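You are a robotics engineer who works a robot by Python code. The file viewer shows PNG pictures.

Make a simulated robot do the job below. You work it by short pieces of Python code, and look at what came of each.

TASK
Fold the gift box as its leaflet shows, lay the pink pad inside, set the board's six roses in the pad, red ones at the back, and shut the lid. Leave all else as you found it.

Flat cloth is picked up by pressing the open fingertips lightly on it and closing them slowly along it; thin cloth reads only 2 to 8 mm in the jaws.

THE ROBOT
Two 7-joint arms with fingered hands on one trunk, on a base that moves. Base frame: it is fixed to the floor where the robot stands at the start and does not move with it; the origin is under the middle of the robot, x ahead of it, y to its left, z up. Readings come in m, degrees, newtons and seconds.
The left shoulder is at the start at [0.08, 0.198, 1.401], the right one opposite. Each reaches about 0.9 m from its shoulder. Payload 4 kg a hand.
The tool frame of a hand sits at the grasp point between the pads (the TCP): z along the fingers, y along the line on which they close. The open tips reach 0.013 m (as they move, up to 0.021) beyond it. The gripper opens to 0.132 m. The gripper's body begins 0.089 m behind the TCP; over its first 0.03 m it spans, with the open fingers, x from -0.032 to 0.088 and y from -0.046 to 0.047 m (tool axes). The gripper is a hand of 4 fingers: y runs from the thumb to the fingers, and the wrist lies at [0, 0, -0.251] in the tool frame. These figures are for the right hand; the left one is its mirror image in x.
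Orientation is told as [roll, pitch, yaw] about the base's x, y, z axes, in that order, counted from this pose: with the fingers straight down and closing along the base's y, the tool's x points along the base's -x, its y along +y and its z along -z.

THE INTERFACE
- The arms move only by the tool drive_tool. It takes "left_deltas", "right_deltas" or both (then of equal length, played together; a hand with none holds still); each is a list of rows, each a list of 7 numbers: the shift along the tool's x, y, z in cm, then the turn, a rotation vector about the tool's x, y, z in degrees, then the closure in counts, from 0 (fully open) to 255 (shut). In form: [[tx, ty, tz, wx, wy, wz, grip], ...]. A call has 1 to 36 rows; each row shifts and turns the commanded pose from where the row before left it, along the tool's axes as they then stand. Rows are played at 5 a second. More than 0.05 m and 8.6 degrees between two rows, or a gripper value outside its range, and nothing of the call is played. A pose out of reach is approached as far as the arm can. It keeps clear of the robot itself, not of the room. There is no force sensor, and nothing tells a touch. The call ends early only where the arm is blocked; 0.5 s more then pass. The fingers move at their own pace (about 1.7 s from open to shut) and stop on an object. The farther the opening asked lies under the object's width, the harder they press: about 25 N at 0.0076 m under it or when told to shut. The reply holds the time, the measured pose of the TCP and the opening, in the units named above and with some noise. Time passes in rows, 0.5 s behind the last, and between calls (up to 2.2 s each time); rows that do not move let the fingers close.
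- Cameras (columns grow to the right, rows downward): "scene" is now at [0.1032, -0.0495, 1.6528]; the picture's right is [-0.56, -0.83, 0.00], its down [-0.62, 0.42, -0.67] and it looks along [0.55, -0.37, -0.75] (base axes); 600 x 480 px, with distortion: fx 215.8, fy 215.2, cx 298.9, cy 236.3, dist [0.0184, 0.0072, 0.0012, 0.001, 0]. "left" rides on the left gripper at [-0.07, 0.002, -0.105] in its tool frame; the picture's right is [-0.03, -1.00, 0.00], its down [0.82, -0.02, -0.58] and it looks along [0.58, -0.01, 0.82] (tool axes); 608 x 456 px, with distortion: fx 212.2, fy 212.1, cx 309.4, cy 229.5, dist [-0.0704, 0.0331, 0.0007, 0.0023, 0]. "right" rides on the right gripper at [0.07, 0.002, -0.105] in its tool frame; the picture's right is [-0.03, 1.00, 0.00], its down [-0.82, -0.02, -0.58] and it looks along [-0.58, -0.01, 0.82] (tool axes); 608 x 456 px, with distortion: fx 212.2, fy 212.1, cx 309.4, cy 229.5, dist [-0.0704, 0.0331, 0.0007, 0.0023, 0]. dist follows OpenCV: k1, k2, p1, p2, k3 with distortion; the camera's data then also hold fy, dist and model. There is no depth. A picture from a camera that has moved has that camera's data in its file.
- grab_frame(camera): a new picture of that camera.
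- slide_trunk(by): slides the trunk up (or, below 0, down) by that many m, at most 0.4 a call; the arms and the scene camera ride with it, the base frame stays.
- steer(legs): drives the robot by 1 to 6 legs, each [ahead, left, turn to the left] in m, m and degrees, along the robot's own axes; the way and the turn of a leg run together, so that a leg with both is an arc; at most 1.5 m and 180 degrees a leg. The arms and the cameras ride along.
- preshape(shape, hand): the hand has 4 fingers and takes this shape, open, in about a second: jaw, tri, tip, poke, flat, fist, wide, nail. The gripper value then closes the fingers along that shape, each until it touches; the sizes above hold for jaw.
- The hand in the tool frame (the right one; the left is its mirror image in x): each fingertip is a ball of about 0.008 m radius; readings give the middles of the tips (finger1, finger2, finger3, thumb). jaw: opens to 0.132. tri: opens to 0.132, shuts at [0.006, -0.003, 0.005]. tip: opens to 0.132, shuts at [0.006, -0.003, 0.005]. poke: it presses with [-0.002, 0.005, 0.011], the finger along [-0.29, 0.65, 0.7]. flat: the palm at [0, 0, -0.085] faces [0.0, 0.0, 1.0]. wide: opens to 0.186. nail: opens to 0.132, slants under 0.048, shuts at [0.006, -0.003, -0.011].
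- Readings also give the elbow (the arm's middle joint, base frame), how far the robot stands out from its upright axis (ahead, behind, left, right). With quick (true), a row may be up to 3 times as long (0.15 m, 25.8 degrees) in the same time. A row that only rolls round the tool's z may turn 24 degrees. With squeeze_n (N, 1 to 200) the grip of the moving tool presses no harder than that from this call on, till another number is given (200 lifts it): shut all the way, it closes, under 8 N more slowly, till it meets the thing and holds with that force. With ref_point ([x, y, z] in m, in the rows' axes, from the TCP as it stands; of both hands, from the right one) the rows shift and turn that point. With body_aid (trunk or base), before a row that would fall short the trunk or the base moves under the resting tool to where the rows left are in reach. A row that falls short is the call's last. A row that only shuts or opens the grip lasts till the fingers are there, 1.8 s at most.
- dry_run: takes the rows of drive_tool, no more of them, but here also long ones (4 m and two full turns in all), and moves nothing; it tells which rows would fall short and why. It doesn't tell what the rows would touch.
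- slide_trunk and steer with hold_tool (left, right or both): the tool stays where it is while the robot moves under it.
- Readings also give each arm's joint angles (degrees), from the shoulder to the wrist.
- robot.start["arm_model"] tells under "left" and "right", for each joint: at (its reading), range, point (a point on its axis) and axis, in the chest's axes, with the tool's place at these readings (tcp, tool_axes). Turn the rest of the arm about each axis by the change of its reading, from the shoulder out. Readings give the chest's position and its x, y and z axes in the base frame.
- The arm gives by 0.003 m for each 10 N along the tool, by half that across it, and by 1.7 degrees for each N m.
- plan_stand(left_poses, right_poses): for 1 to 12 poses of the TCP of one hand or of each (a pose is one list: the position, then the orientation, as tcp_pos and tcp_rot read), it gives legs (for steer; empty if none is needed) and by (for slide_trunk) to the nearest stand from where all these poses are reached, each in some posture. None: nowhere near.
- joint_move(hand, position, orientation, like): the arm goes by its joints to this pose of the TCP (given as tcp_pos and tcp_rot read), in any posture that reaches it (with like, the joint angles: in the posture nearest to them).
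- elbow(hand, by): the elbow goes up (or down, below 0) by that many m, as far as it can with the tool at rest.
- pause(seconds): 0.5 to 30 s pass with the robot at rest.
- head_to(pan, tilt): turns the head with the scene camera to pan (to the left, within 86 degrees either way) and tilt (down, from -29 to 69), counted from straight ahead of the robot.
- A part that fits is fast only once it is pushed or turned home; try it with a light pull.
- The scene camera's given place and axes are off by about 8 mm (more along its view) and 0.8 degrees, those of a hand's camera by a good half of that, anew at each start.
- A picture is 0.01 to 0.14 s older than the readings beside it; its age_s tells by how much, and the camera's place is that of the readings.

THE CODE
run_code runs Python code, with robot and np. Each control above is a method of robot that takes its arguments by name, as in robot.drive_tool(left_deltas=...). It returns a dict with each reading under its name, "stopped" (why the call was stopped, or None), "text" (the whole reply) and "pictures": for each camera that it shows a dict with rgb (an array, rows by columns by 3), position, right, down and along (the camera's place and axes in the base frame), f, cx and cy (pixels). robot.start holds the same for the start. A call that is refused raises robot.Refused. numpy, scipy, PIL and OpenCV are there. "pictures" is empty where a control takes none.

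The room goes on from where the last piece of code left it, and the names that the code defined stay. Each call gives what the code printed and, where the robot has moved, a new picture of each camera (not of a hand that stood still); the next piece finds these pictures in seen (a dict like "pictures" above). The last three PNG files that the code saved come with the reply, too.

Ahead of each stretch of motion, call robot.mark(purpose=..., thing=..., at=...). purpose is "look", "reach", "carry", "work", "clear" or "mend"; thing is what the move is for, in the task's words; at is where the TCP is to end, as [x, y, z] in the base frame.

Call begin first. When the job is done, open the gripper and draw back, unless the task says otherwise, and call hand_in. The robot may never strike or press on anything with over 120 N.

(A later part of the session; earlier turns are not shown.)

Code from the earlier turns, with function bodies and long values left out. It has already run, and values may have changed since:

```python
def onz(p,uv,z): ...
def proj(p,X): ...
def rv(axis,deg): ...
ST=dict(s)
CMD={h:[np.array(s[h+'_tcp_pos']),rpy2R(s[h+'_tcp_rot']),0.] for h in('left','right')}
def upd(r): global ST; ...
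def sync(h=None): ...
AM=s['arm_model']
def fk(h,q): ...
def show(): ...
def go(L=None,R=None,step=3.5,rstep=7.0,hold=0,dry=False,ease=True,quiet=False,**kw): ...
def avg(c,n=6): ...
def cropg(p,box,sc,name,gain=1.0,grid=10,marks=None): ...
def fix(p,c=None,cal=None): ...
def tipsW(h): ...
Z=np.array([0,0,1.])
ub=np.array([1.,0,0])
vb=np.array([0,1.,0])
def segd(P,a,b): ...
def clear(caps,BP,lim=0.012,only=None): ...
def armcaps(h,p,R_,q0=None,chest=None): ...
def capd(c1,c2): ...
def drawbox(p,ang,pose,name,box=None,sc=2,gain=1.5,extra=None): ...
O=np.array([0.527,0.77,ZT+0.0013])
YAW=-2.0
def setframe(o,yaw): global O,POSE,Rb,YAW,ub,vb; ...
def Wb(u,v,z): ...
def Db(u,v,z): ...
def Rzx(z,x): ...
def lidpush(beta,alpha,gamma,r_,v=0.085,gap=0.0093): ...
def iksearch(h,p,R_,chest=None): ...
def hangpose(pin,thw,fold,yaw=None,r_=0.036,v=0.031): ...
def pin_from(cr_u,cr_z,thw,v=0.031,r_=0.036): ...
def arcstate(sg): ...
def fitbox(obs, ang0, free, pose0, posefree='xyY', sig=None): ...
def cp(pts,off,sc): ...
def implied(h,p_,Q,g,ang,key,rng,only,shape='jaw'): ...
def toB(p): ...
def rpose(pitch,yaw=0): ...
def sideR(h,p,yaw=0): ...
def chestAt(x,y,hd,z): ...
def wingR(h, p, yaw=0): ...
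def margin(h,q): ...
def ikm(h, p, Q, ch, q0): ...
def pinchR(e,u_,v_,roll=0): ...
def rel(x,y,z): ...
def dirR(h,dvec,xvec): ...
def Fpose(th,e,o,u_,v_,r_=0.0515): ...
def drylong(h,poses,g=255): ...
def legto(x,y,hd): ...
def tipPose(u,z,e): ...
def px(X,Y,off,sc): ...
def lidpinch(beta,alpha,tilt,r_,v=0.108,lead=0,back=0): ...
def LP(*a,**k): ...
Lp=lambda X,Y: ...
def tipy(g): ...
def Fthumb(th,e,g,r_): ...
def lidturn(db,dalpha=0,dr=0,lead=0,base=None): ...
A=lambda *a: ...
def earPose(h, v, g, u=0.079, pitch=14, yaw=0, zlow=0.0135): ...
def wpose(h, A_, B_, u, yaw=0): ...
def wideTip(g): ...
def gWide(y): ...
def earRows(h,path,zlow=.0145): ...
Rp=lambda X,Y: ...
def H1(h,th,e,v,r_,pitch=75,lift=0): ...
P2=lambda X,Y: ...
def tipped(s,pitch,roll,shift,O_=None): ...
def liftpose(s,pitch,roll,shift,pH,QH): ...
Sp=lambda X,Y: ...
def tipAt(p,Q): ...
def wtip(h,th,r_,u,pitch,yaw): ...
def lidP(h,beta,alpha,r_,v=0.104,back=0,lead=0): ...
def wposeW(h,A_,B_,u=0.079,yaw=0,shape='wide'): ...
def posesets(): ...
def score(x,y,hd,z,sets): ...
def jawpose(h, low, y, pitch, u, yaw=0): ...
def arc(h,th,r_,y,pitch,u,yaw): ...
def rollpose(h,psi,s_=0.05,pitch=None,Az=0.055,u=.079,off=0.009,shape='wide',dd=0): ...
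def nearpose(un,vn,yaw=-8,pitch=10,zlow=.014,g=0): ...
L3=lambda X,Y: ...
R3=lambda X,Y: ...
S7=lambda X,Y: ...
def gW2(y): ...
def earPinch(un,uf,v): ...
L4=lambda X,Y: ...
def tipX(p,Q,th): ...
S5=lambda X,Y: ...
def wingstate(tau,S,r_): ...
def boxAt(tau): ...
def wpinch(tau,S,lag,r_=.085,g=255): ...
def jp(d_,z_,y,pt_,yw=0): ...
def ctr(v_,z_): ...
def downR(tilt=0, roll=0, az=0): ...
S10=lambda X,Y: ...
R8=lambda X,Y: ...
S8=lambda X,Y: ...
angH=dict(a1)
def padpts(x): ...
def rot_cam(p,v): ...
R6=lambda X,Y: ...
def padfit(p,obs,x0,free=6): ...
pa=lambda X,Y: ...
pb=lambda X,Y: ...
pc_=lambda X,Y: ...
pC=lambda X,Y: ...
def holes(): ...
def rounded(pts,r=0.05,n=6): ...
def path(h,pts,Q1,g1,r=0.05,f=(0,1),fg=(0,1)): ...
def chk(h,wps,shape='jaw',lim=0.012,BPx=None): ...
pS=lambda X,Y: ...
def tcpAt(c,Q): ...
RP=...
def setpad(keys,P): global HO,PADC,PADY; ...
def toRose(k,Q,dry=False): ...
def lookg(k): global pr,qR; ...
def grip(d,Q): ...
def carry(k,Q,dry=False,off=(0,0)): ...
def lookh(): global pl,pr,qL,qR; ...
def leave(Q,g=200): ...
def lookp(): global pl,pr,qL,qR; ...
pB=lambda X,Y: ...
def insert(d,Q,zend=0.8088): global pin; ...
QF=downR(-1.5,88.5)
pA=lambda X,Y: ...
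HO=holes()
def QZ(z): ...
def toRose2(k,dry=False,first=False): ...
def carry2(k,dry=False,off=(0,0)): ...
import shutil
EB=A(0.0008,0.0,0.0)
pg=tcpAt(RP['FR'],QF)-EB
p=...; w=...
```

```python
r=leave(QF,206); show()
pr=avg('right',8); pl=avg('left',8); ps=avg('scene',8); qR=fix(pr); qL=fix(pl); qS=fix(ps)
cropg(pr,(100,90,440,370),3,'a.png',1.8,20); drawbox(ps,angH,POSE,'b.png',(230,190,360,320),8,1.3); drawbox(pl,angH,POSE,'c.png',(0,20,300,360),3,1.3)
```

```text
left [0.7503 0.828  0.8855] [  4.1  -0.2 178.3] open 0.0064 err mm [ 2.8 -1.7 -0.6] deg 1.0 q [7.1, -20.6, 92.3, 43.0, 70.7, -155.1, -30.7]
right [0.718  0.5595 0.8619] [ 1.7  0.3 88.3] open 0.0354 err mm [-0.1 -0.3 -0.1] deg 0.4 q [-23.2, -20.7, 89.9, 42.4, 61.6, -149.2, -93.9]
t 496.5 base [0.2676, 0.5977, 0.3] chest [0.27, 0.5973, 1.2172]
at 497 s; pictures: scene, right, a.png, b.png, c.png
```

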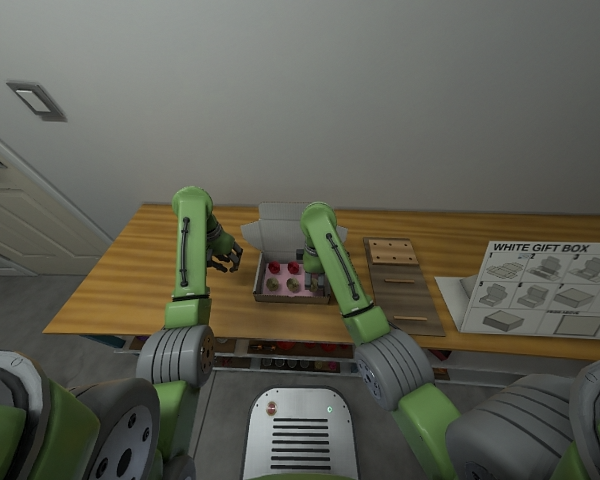

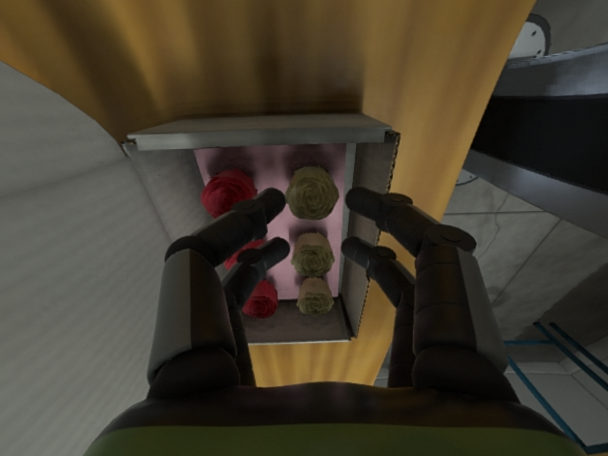

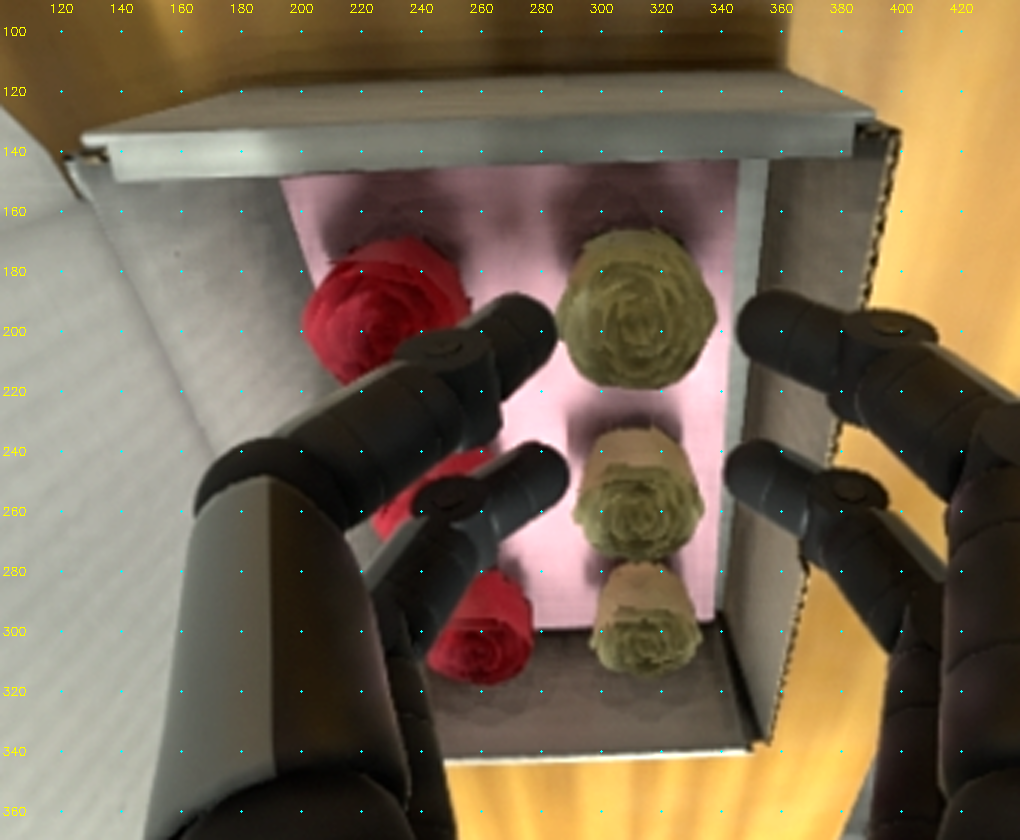

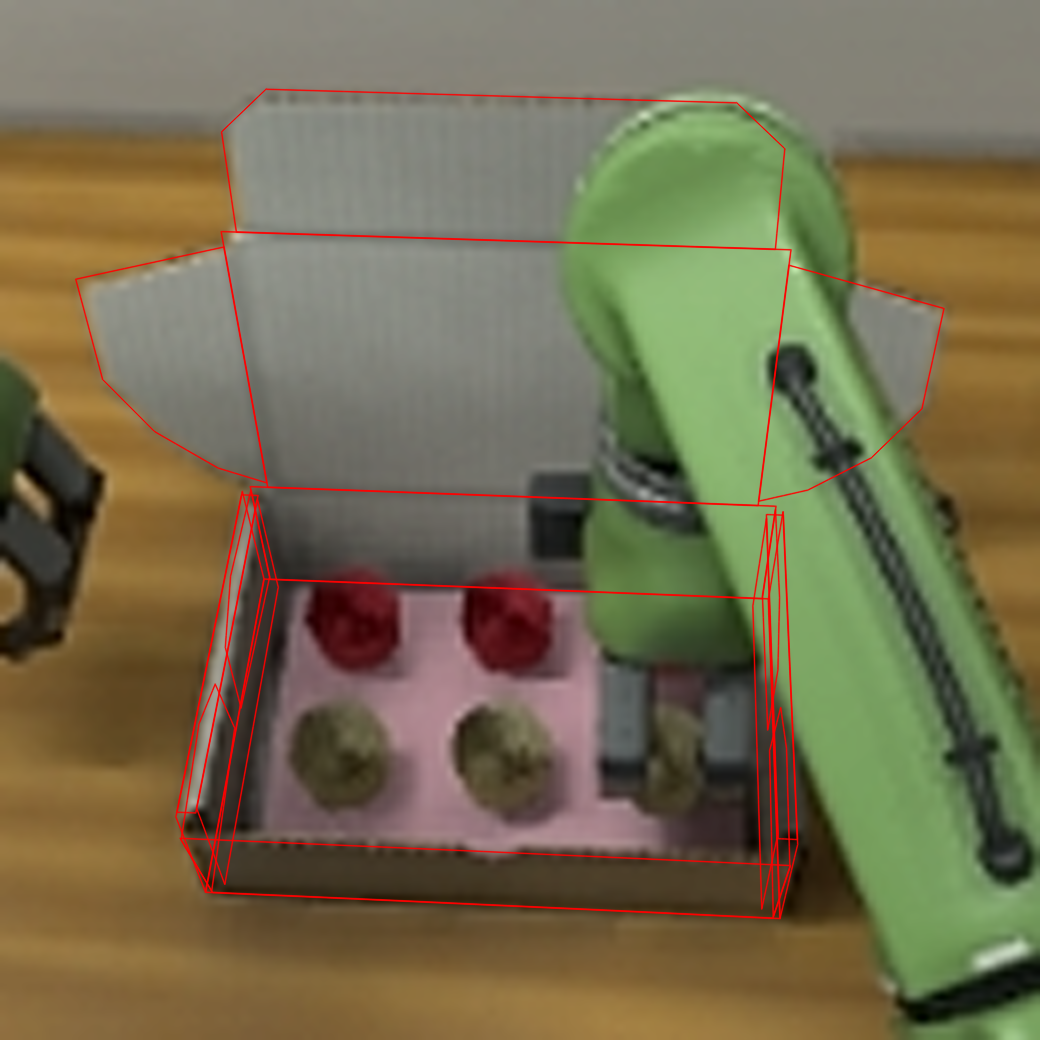

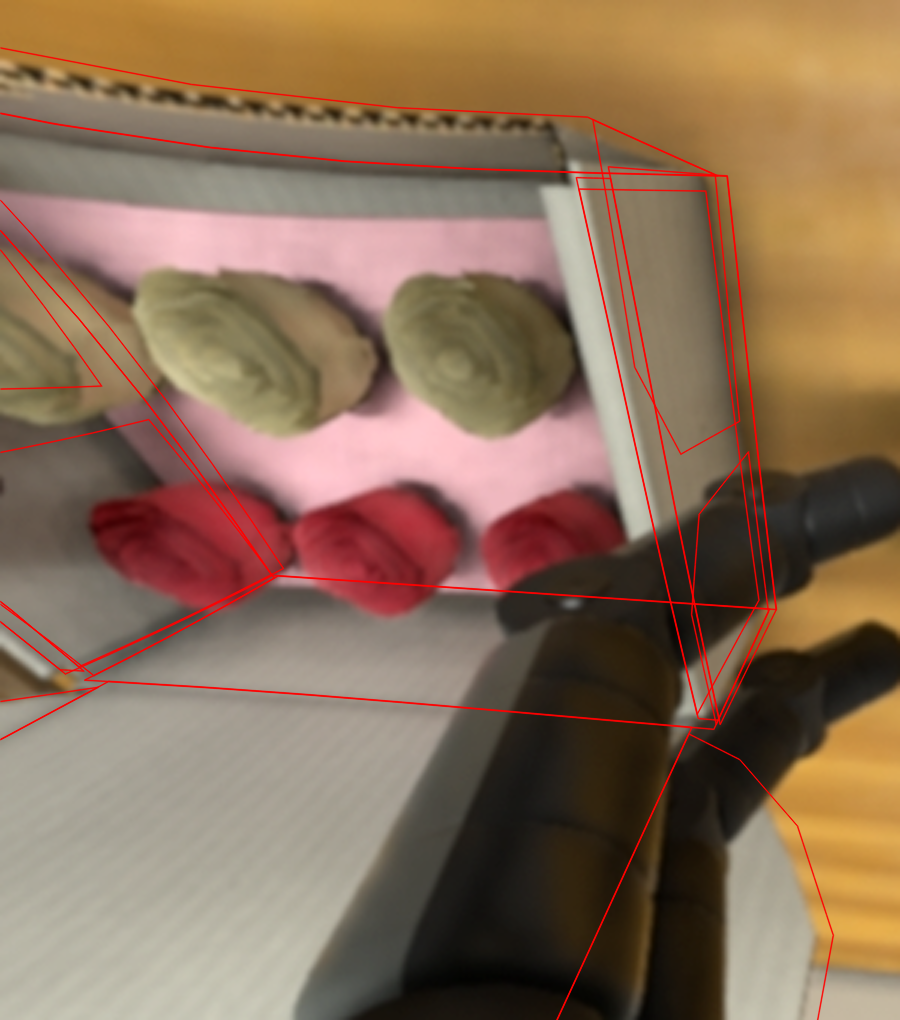

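```python
pA=lambda X,Y:px(X,Y,(100,90),3); pB=lambda X,Y:px(X,Y,(230,190),8); pC=lambda X,Y:px(X,Y,(0,20),3)
print('R bottom corners',onz(qR,np.array([pA(240,88),pA(790,72)]),0.760).round(4))
print('R Sr top outer',onz(qR,np.array([pA(82,133),pA(875,112)]),0.8355).round(4))
print('R Rr inner',onz(qR,np.array([pA(114,182),pA(853,156)]),0.8355).round(4))
print('R F top',onz(qR,np.array([pA(897,130),pA(768,742)]),0.833).round(4))
print('R hinge end',onz(qR,np.array([pA(82,198),pA(215,460)]),0.834).round(4))
print('R left roll inner/outer',onz(qR,np.array([pA(445,760),pA(745,746),pA(445,769),pA(755,753)]),0.8355).round(4))
print('L',onz(qL,np.array([pC(553,124),pC(0,72)]),0.833).round(4),onz(qL,np.array([pC(541,188),pC(582,162)]),0.8355).round(4),onz(qL,np.array([pC(706,178)]),0.760).round(4))
cropg(pr,(0,0,608,456),2,'a.png',1.6,50); cropg(pl,(0,200,330,456),4,'b.png',1.3,20); cropg(ps,(230,190,360,320),8,'c.png',1.3,10)
```

```text
R bottom corners [[0.8317 0.5047 0.76  ]
 [0.6681 0.5103 0.76  ]]
R Sr top outer [[0.8259 0.5042 0.8355]
 [0.6696 0.5098 0.8355]]
R Rr inner [[0.8244 0.5136 0.8355]
 [0.6728 0.5181 0.8355]]
R F top [[0.6635 0.5139 0.833 ]
 [0.6715 0.7501 0.833 ]]
R hinge end [[0.8338 0.5166 0.834 ]
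 [0.8348 0.5868 0.834 ]]
R left roll inner/outer [[0.8063 0.7467 0.8355]
 [0.6818 0.7473 0.8355]
 [0.808  0.7542 0.8355]
 [0.6772 0.7537 0.8355]]
L [[0.6722 0.7443 0.833 ]
 [0.6695 0.6388 0.833 ]] [[0.6828 0.7393 0.8355]
 [0.6786 0.7498 0.8355]] [[0.6799 0.7474 0.76  ]]
at 497 s; pictures: a.png, b.png, c.png
```

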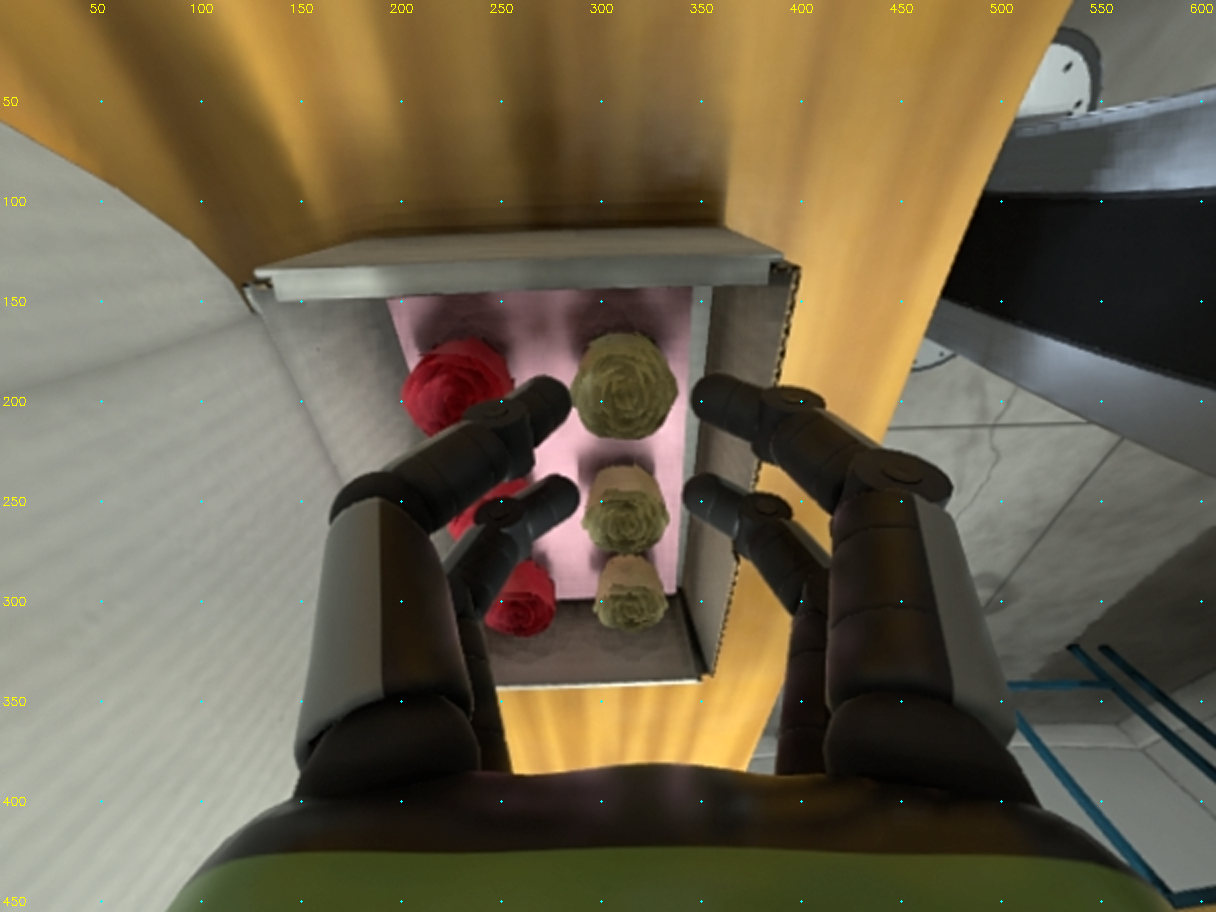

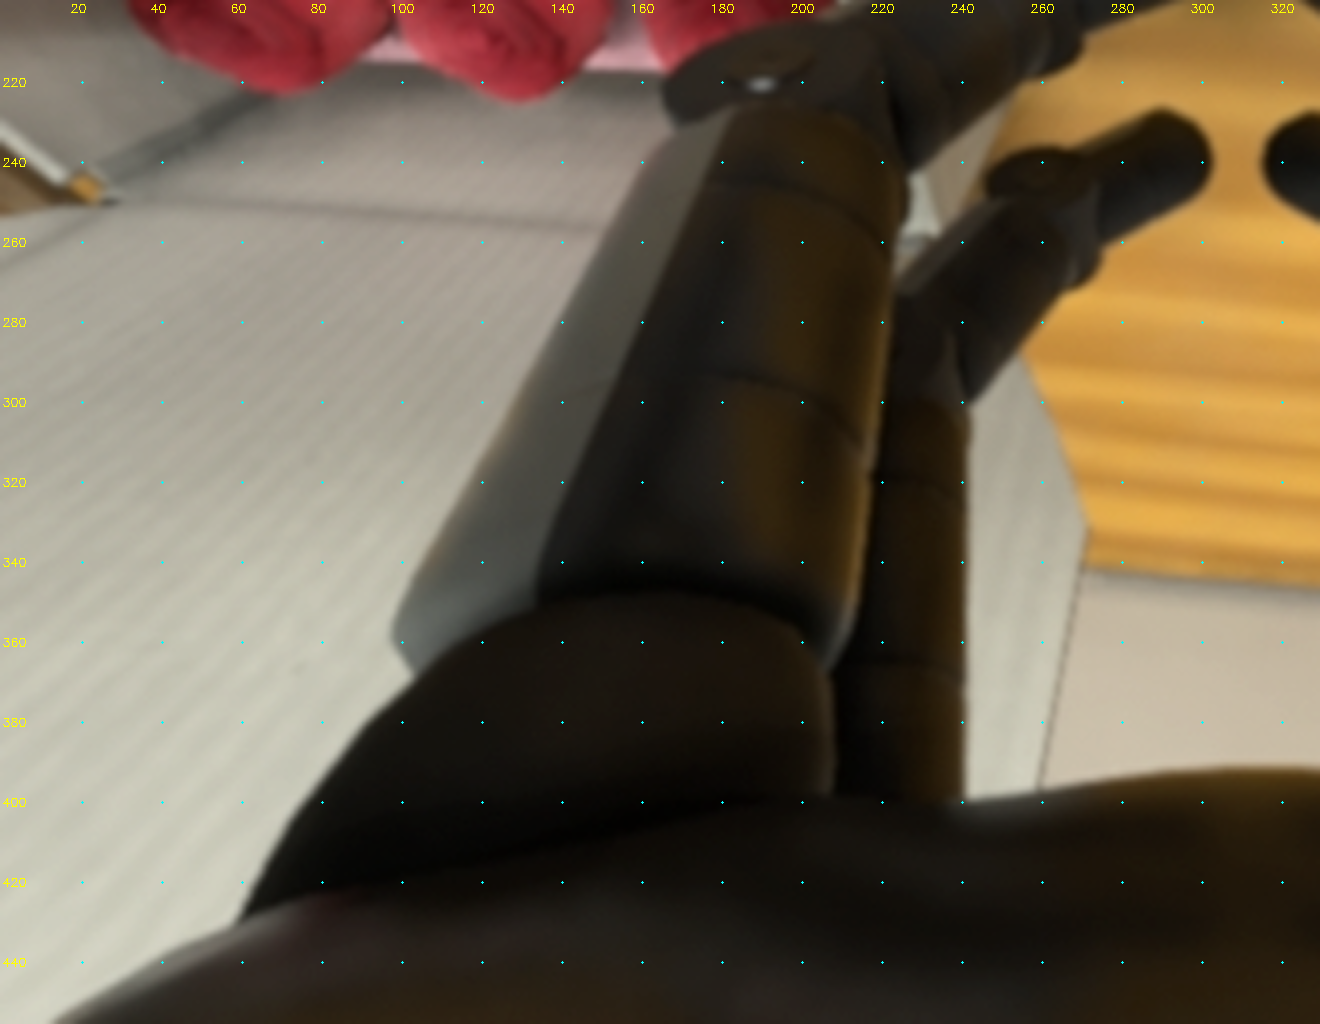

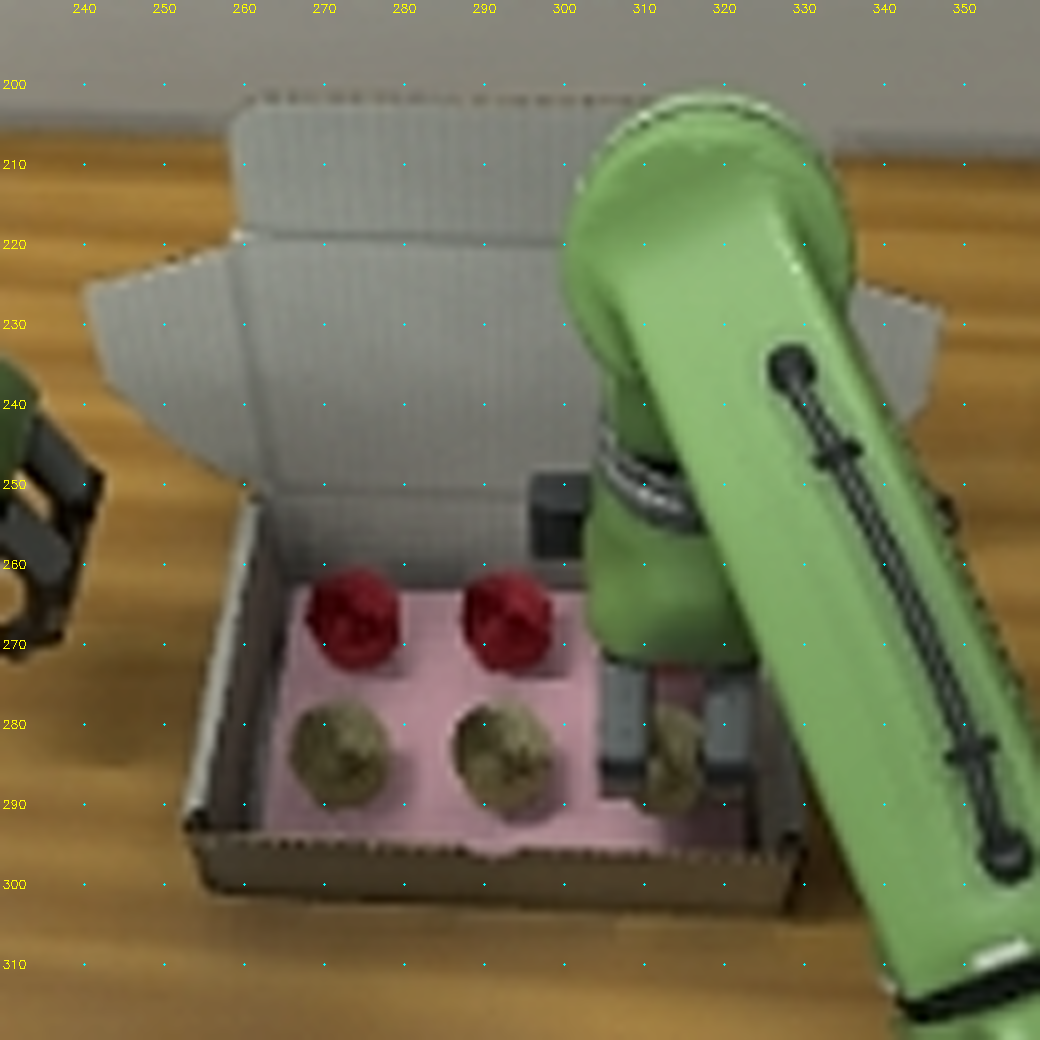

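```python
setframe((0.674,0.630,0.7611),-2.05)
pS=lambda X,Y:px(X,Y,(230,190),8); pL=lambda X,Y:px(X,Y,(0,200),4)
obs=[(ps,'Dl',(0.3555,0.174),pS(82,285)),(ps,'Dr',(0.3555,-0.174),pS(945,313)),(ps,'L',(0.3835,0.108),pS(240,235)),(ps,'T',(0.4525,0.085),pS(268,96)),
     (pl,'Dl',(0.2975,0.174),pL(1088,530)),(pr,'L',(0.2305,-0.111),px(82,198,(100,90),3))]
psn,an,Tn=fitbox(obs,dict(angH,B=85,L=0,F=85),['B','L','Dl','T'],(O[0],O[1],O[2],YAW,0,0),posefree='')
angH.update(F=85,B=85,L=0,Dl=0,Dr=0,T=0)
drawbox(pl,angH,POSE,'a.png',None,2,1.3); drawbox(ps,angH,POSE,'b.png',(230,190,360,320),8,1.3); drawbox(pr,angH,POSE,'c.png',None,2,1.3)
for h in AM: print(h,AM[h]['range'])
```

```text
pose [ 0.674   0.63    0.7611 -2.05    0.      0.    ] {'B': 85.7, 'L': 1.1, 'Dl': -3.5, 'T': -2.0} res [0.4 0.2 0.8 0.1 4.1 5.9]
left [[-107.0, 107.0], [-66.0, 124.0], [-26.0, 95.0], [2.0, 147.0], [-164.0, 164.0], [-164.0, 164.0], [-172.0, 172.0]]
right [[-107.0, 107.0], [-66.0, 124.0], [-26.0, 95.0], [2.0, 147.0], [-164.0, 164.0], [-164.0, 164.0], [-172.0, 172.0]]
at 497 s; pictures: a.png, b.png, c.png
```

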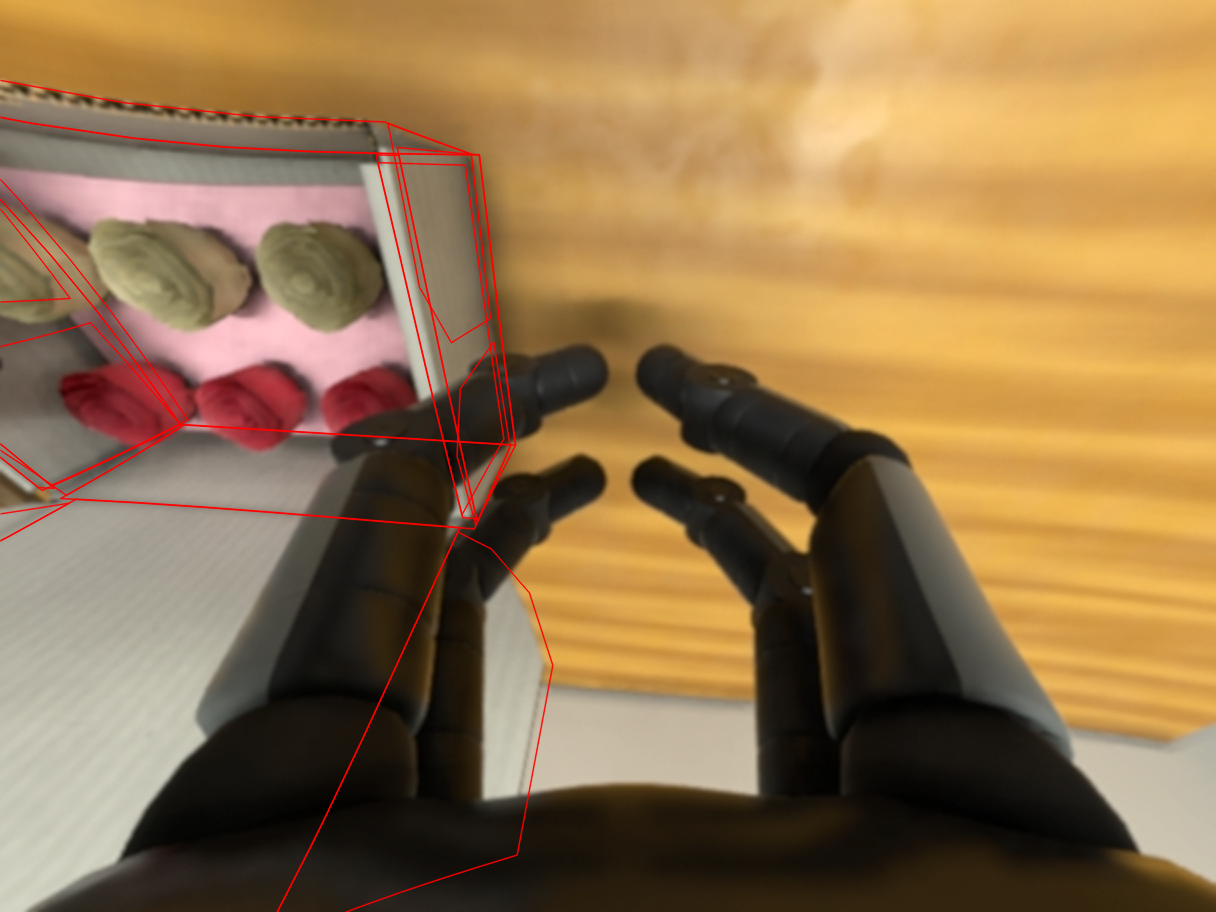

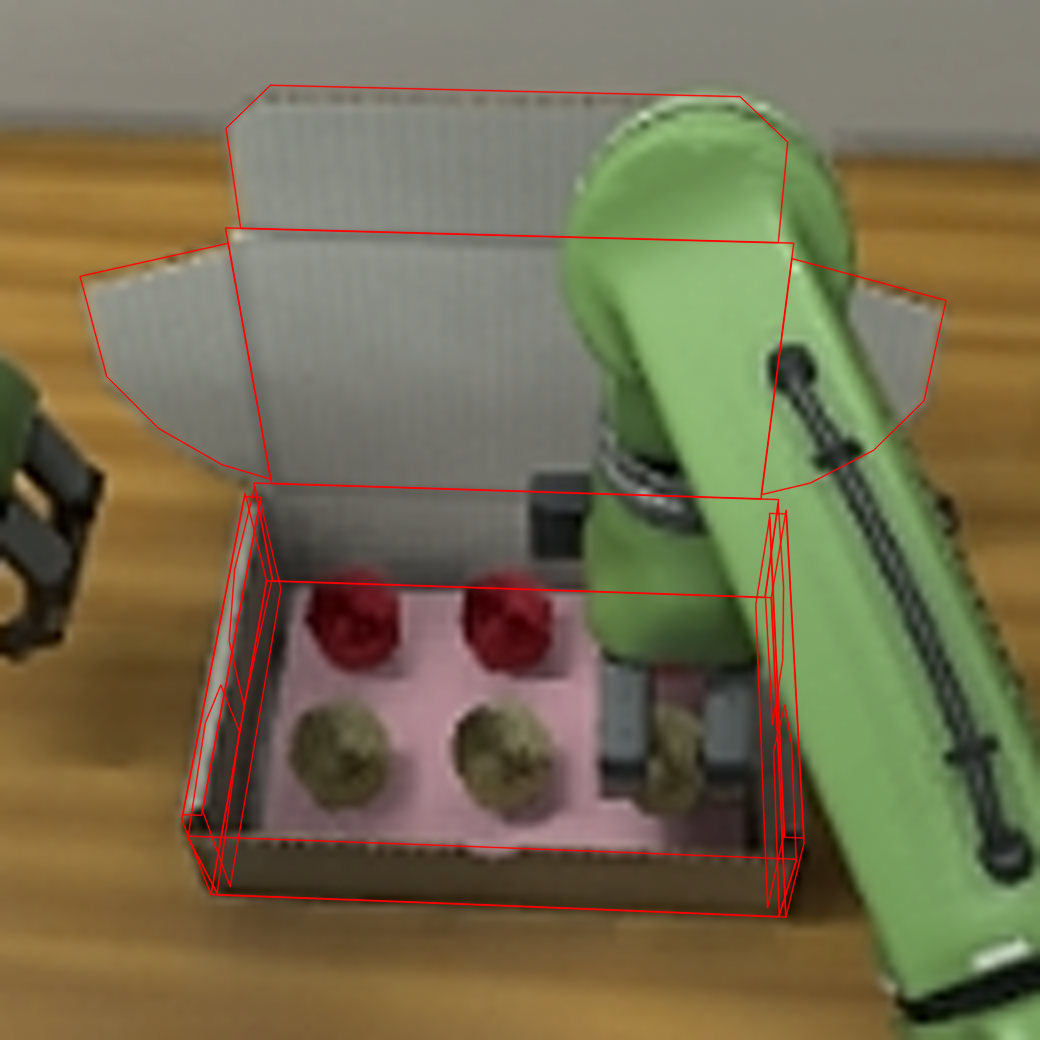

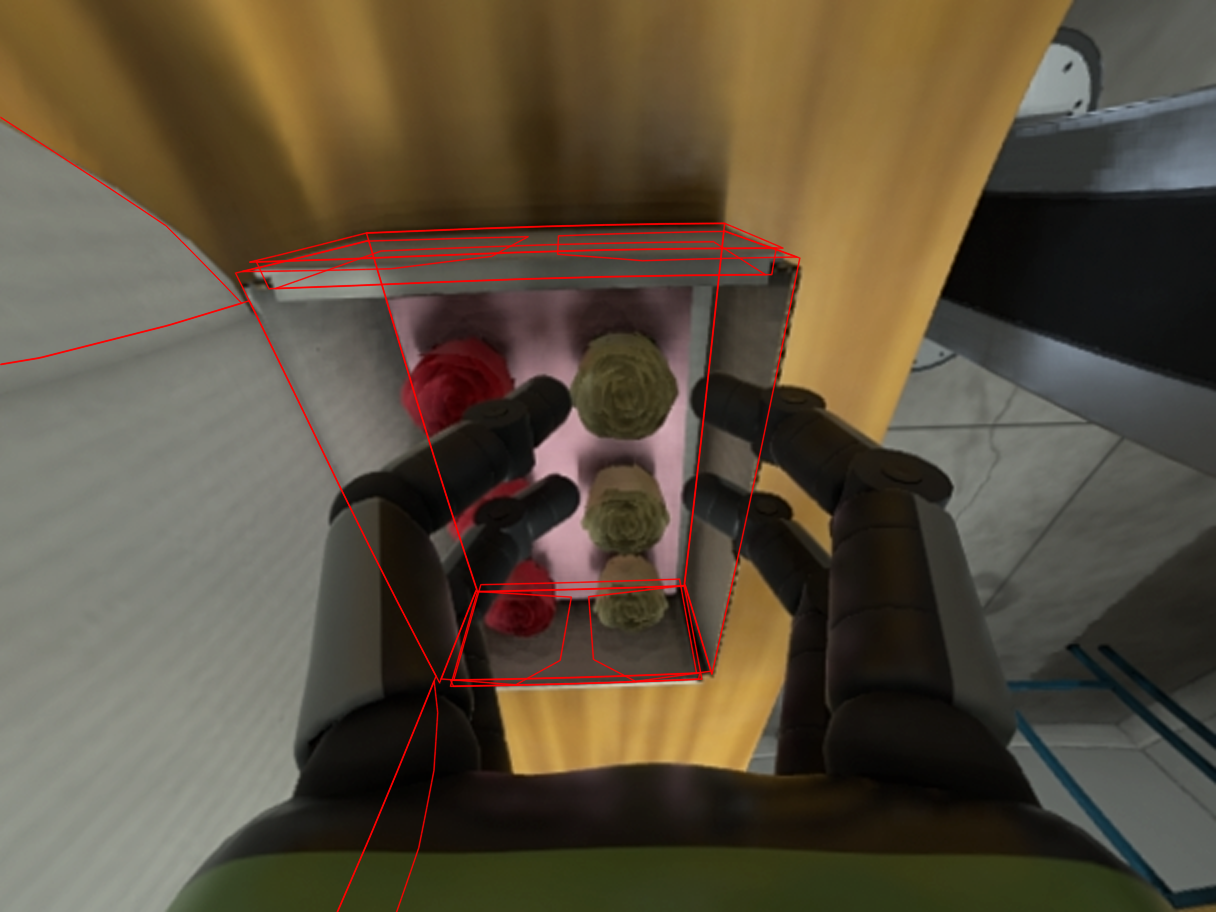

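```python
UH,ZH=0.1640,0.0722
def flapP(h,lam,dl,a=0.117,hc=0.038,vc=0.110,back=0.0,lead=0.0,lean=0.0):
    s=1 if h=='left' else -1; l=np.radians(lam); e=-np.cos(l)*ub+np.sin(l)*Z; n=-np.sin(l)*ub-np.cos(l)*Z
    dd=lambda x: s*vb*np.cos(np.radians(x))+n*np.sin(np.radians(x))
    P=Wb(UH,s*vc,ZH)+a*e+hc*dd(dl); x=-s*dd(dl+lead); z=-e
    Q=np.column_stack([x,np.cross(z,x),z])
    if lean: Q=rv(Q[:,0],lean)@Q
    return P-Q[:,2]*(0.005+back),Q
def tuckP(lam,tau,s,beta,v=0.0,y=0.074):
    l=np.radians(lam); C=Wb(UH,v,ZH)+0.153*(-np.cos(l)*ub+np.sin(l)*Z); t=np.radians(lam-tau); d=-np.cos(t)*ub+np.sin(t)*Z; m=np.sin(t)*ub+np.cos(t)*Z
    tip=C+s*d+0.0093*m; Q=downR(90-beta,YAW+90,YAW)
    return tip-Q@A(0,y,0.005),Q
seq=[(95,0,0.05),(95,0,0),(93,45,0),(90,96,0),(70,96,0),(55,96,0),(40,96,0),(40,92,0.06)]
def evalstand(x,y,z,verbose=False):
    ch=chestAt(x,y,0,z); out={}
    for h in('left','right'):
        q=np.array(ST[h+'_joint angles']); ms=[]
        for lam,dl,bk in seq:
            p,Q=flapP(h,lam,dl,back=bk); q,e=ikm(h,p,Q,ch,q); m=margin(h,q); ms.append(m.min()-e*5)
            if verbose: print(h,lam,dl,round(e,1),q.round(0),'elbow',(ch[0]+fk(h,q)[2][3]).round(2),'wrist',(p-0.251*Q[:,2]).round(2))
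        out[h]=np.round(ms,0)
    return out
for x in(0.27,0.2,0.14):
    for z in(1.28,1.35,1.42):
        o=evalstand(x,0.63,z); print(x,z,o['left'],o['right'])
```

```text
0.27 1.28 [10. 17. 15. 14. 25. 30. 25. 18.] [ 9. 16. 14. 12. 25. 28. 25. 17.]
0.27 1.35 [20. 25. 25. 25. 43. 33. 26. 23.] [20. 25. 25. 25. 42. 34. 26. 23.]
0.27 1.42 [25. 36. 37. 27. 25. 25. 25. 25.] [30. 28. 26. 25. 25. 25. 25. 25.]
0.2 1.28 [18. 24. 21. 24. 34. 48. 37. 26.] [16. 22. 21. 23. 34. 44. 33. 25.]
0.2 1.35 [25. 25. 25. 25. 29. 35. 27. 25.] [25. 25. 25. 25. 25. 32. 25. 25.]
0.2 1.42 [25. 25. 40. 34. 55. 47. 39. 29.] [25. 25. 25. 25. 31. 34. 27. 25.]
0.14 1.28 [ -34.  -32.  -14.  -85. -408. -629. -790. -917.] [  -2.   -0.  -44. -111. -431. -645. -781. -906.]
0.14 1.35 [ -51.  -64.   -1.  -52. -370. -586. -691. -821.] [ -19.  -32.  -12.  -79. -393. -600. -678. -805.]
0.14 1.42 [ -88. -117.  -12.   -1. -311. -519. -543. -683.] [-56. -85.  19.  25.  59.  56.  50.  38.]
at 497 s; pictures: none, as the robot has not moved
```

```python
evalstand(0.2676,0.5977,1.36,True)
ch=chestAt(0.2676,0.5977,0,1.36); q=np.array(ST['right_joint angles'])
for lam,tau,s in[(40,0,.06),(40,40,.054),(38,75,.049),(30,98,.045),(20,100,.044)]:
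    p,Q=tuckP(lam,tau,s,68,v=0.0); q,e=ikm('right',p,Q,ch,q); print('tuck',lam,tau,p.round(3),round(e,1),q.round(0),'elbow',(ch[0]+fk('right',q)[2][3]).round(2),'wrist',(p-0.251*Q[:,2]).round(2))
q=np.array(ST['left_joint angles'])
for lean in(0,20,40):
    Q=rv(ub,-lean)@downR(0,YAW+180,YAW); p=Wb(0.19,0.05,0.035); q,e=ikm('left',p,Q,ch,q); print('stop',lean,Q.round(2).tolist(),round(e,1),q.round(0),'elbow',(ch[0]+fk('left',q)[2][3]).round(2),'wrist',(p-0.251*Q[:,2]).round(2))
print(CMD['left'][1].round(2), flapP('left',40,96)[1].round(2))
```

```text
left 95 0 0.0 [  -3.   21.   60.   25.   56. -142. -123.] elbow [0.58 0.79 1.21] wrist [0.88 0.77 1.25]
left 95 0 0.0 [  -3.   18.   55.   27.   49. -133. -130.] elbow [0.57 0.79 1.19] wrist [0.88 0.77 1.2 ]
left 93 45 0.0 [  -4.    5.   70.   27.   48. -132.  -84.] elbow [0.53 0.79 1.18] wrist [0.84 0.76 1.21]
left 90 96 0.0 [  -8.   -3.   70.   39.   49. -134.  -28.] elbow [0.5  0.78 1.16] wrist [0.8  0.73 1.21]
left 70 96 0.0 [ -11.  -26.   57.   82.   35. -114.  -38.] elbow [0.39 0.79 1.08] wrist [0.68 0.74 1.17]
left 55 96 0.0 [-14. -37.  44.  99.  18. -86. -47.] elbow [0.3  0.81 1.06] wrist [0.6  0.74 1.12]
left 40 96 0.0 [-17. -41.  28. 106.  -2. -53. -48.] elbow [0.24 0.83 1.06] wrist [0.53 0.74 1.04]
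left 40 92 0.0 [-21. -44.  18. 125.  -2. -61. -48.] elbow [0.2  0.86 1.07] wrist [0.49 0.75 1.08]
right 95 0 0.0 [  -8.   18.   62.   24.   57. -142. -114.] elbow [0.57 0.43 1.21] wrist [0.87 0.47 1.25]
right 95 0 0.0 [  -8.   16.   57.   27.   50. -133. -121.] elbow [0.56 0.43 1.19] wrist [0.87 0.48 1.2 ]
right 93 45 0.0 [ -10.    3.   70.   29.   49. -133.  -74.] elbow [0.52 0.44 1.18] wrist [0.83 0.49 1.21]
right 90 96 0.0 [ -14.   -3.   70.   38.   49. -133.  -18.] elbow [0.5  0.44 1.16] wrist [0.8  0.52 1.21]
right 70 96 0.0 [ -20.  -27.   62.   77.   30. -114.  -26.] elbow [0.39 0.42 1.09] wrist [0.67 0.52 1.17]
right 55 96 0.0 [-27. -38.  50.  93.   9. -89. -29.] elbow [0.32 0.39 1.07] wrist [0.59 0.53 1.12]
right 40 96 0.0 [-35. -41.  36.  98. -17. -64. -19.] elbow [0.27 0.35 1.06] wrist [0.52 0.53 1.04]
right 40 92 0.0 [-43. -41.  24. 118. -15. -78. -16.] elbow [0.25 0.32 1.06] wrist [0.48 0.53 1.08]
tuck 40 0 [0.748 0.627 1.01 ] 0.0 [ -36.  -19.   70.   68.   31. -127. -101.] elbow [0.43 0.46 1.12] wrist [0.65 0.63 1.24]
tuck 40 40 [0.733 0.628 0.973] 0.0 [ -38.  -22.   66.   71.   28. -121. -103.] elbow [0.41 0.45 1.11] wrist [0.64 0.63 1.21]
tuck 38 75 [0.739 0.628 0.938] 0.0 [ -37.  -22.   63.   68.   23. -113. -107.] elbow [0.41 0.45 1.1 ] wrist [0.65 0.63 1.17]
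tuck 30 98 [0.747 0.627 0.904] 0.0 [ -36.  -20.   60.   65.   20. -105. -110.] elbow [0.41 0.45 1.1 ] wrist [0.65 0.63 1.14]
tuck 20 100 [0.744 0.627 0.876] 0.0 [ -37.  -20.   57.   63.   17. -100. -111.] elbow [0.4  0.45 1.09] wrist [0.65 0.63 1.11]
stop 0 [[1.0, -0.04, 0.0], [-0.04, -1.0, 0.0], [0.0, 0.0, -1.0]] 0.0 [-14.  32.  20.  27.  28. -94. -50.] elbow [0.58 0.74 1.14] wrist [0.87 0.67 1.05]
stop 20 [[1.0, -0.03, -0.01], [-0.04, -0.94, -0.34], [0.0, 0.34, -0.94]] 0.0 [ -4.  29.  21.  27.  48. -92. -65.] elbow [0.58 0.78 1.13] wrist [0.87 0.76 1.03]
stop 40 [[1.0, -0.03, -0.02], [-0.04, -0.77, -0.64], [0.0, 0.64, -0.77]] 0.1 [  4.  47.  -4.  23.  68. -90. -84.] elbow [0.61 0.82 1.15] wrist [0.87 0.83 0.99]
[[ 1.   -0.04 -0.  ]
 [-0.04 -1.   -0.09]
 [ 0.    0.09 -1.  ]] [[ 0.64  0.03  0.77]
 [ 0.08 -1.   -0.03]
 [ 0.76  0.08 -0.64]]
at 497 s; pictures: none, as the robot has not moved
```

```python
pLs,QLs=flapP('left',95,0,back=0.048); pRs,QRs=flapP('right',95,0,back=0.048)
robot.mark(purpose='reach',thing='dust flaps',at=[float(x) for x in pRs])
c0=np.array(ST['chest position'])
r=upd(robot.slide_trunk(by=0.14)); print(r['stopped'])
sync(); CMD['left'][2]=245; CMD['right'][2]=206; show()
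wR=path('right',[(0.77,0.478,1.003),pRs],QRs,205,r=0.05)
wL=path('left',[(0.78,0.80,1.015),pLs],QLs,205,r=0.05,f=(0,0.8))
chk('right',wR,'jaw',0.01); chk('left',wL,'jaw',0.01); print(pLs,pRs)
```

```text
None
left [0.7508 0.8276 1.0254] [  4.1  -0.2 178.3] open 0.0064 err mm [0. 0. 0.] deg 0.0 q [7.1, -20.7, 93.3, 41.9, 69.9, -154.2, -31.5]
right [0.7189 0.5594 1.0013] [ 1.8  0.3 88.4] open 0.0362 err mm [0. 0. 0.] deg 0.0 q [-23.2, -20.5, 90.0, 42.2, 62.0, -149.6, -93.6]
t 498.8 base [0.2676, 0.5977, 0.3] chest [0.2707, 0.5989, 1.3555]
6 rows
0 [0.754 0.825 1.024] m 4.0 e 0.0 {}
14 rows
[0.858  0.7715 1.0027] [0.8474 0.4757 1.0027]
at 499 s; pictures: scene, right, left
```

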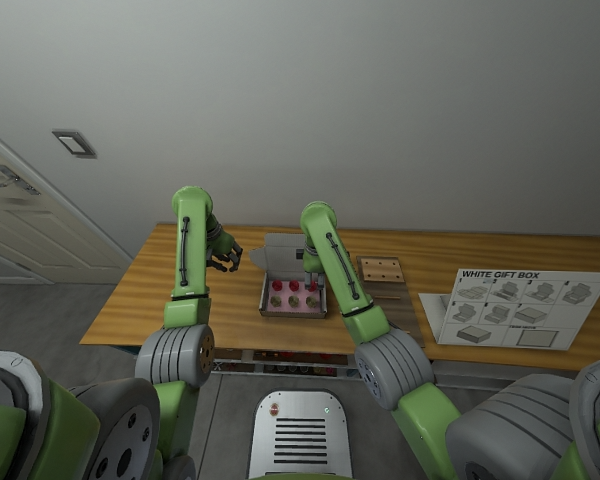

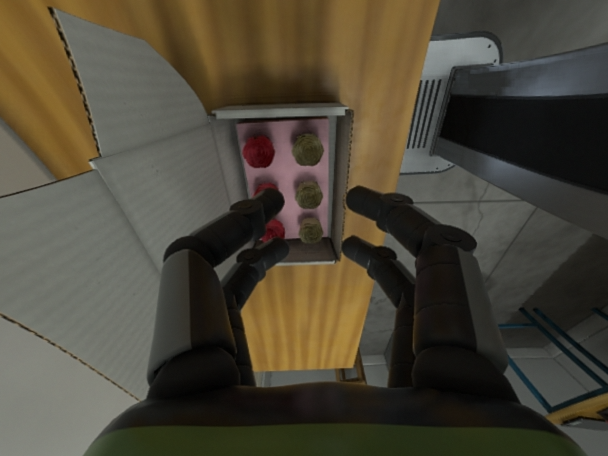

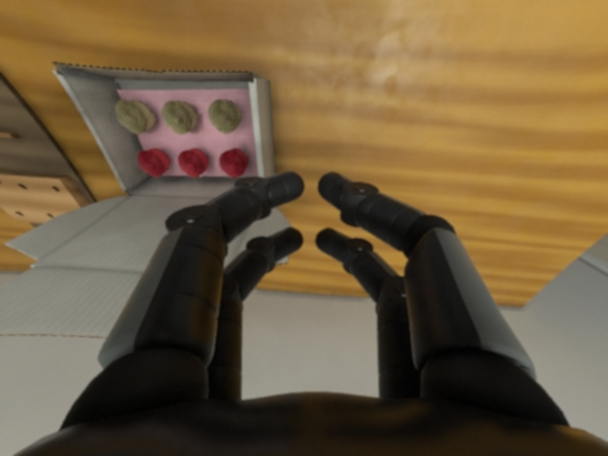

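```python
prLow=pr; plLow=pl; psLow=ps
pr=avg('right',8); pl=avg('left',8); qR=fix(pr); qL=fix(pl); prHi=pr; plHi=pl
drawbox(pr,angH,POSE,'a.png',(0,0,380,420),3,1.5); cropg(pr,(0,0,380,420),3,'b.png',1.6,20); drawbox(pl,angH,POSE,'c.png',(0,40,320,360),4,1.3)
```

```text
at 499 s; pictures: a.png, b.png, c.png
```

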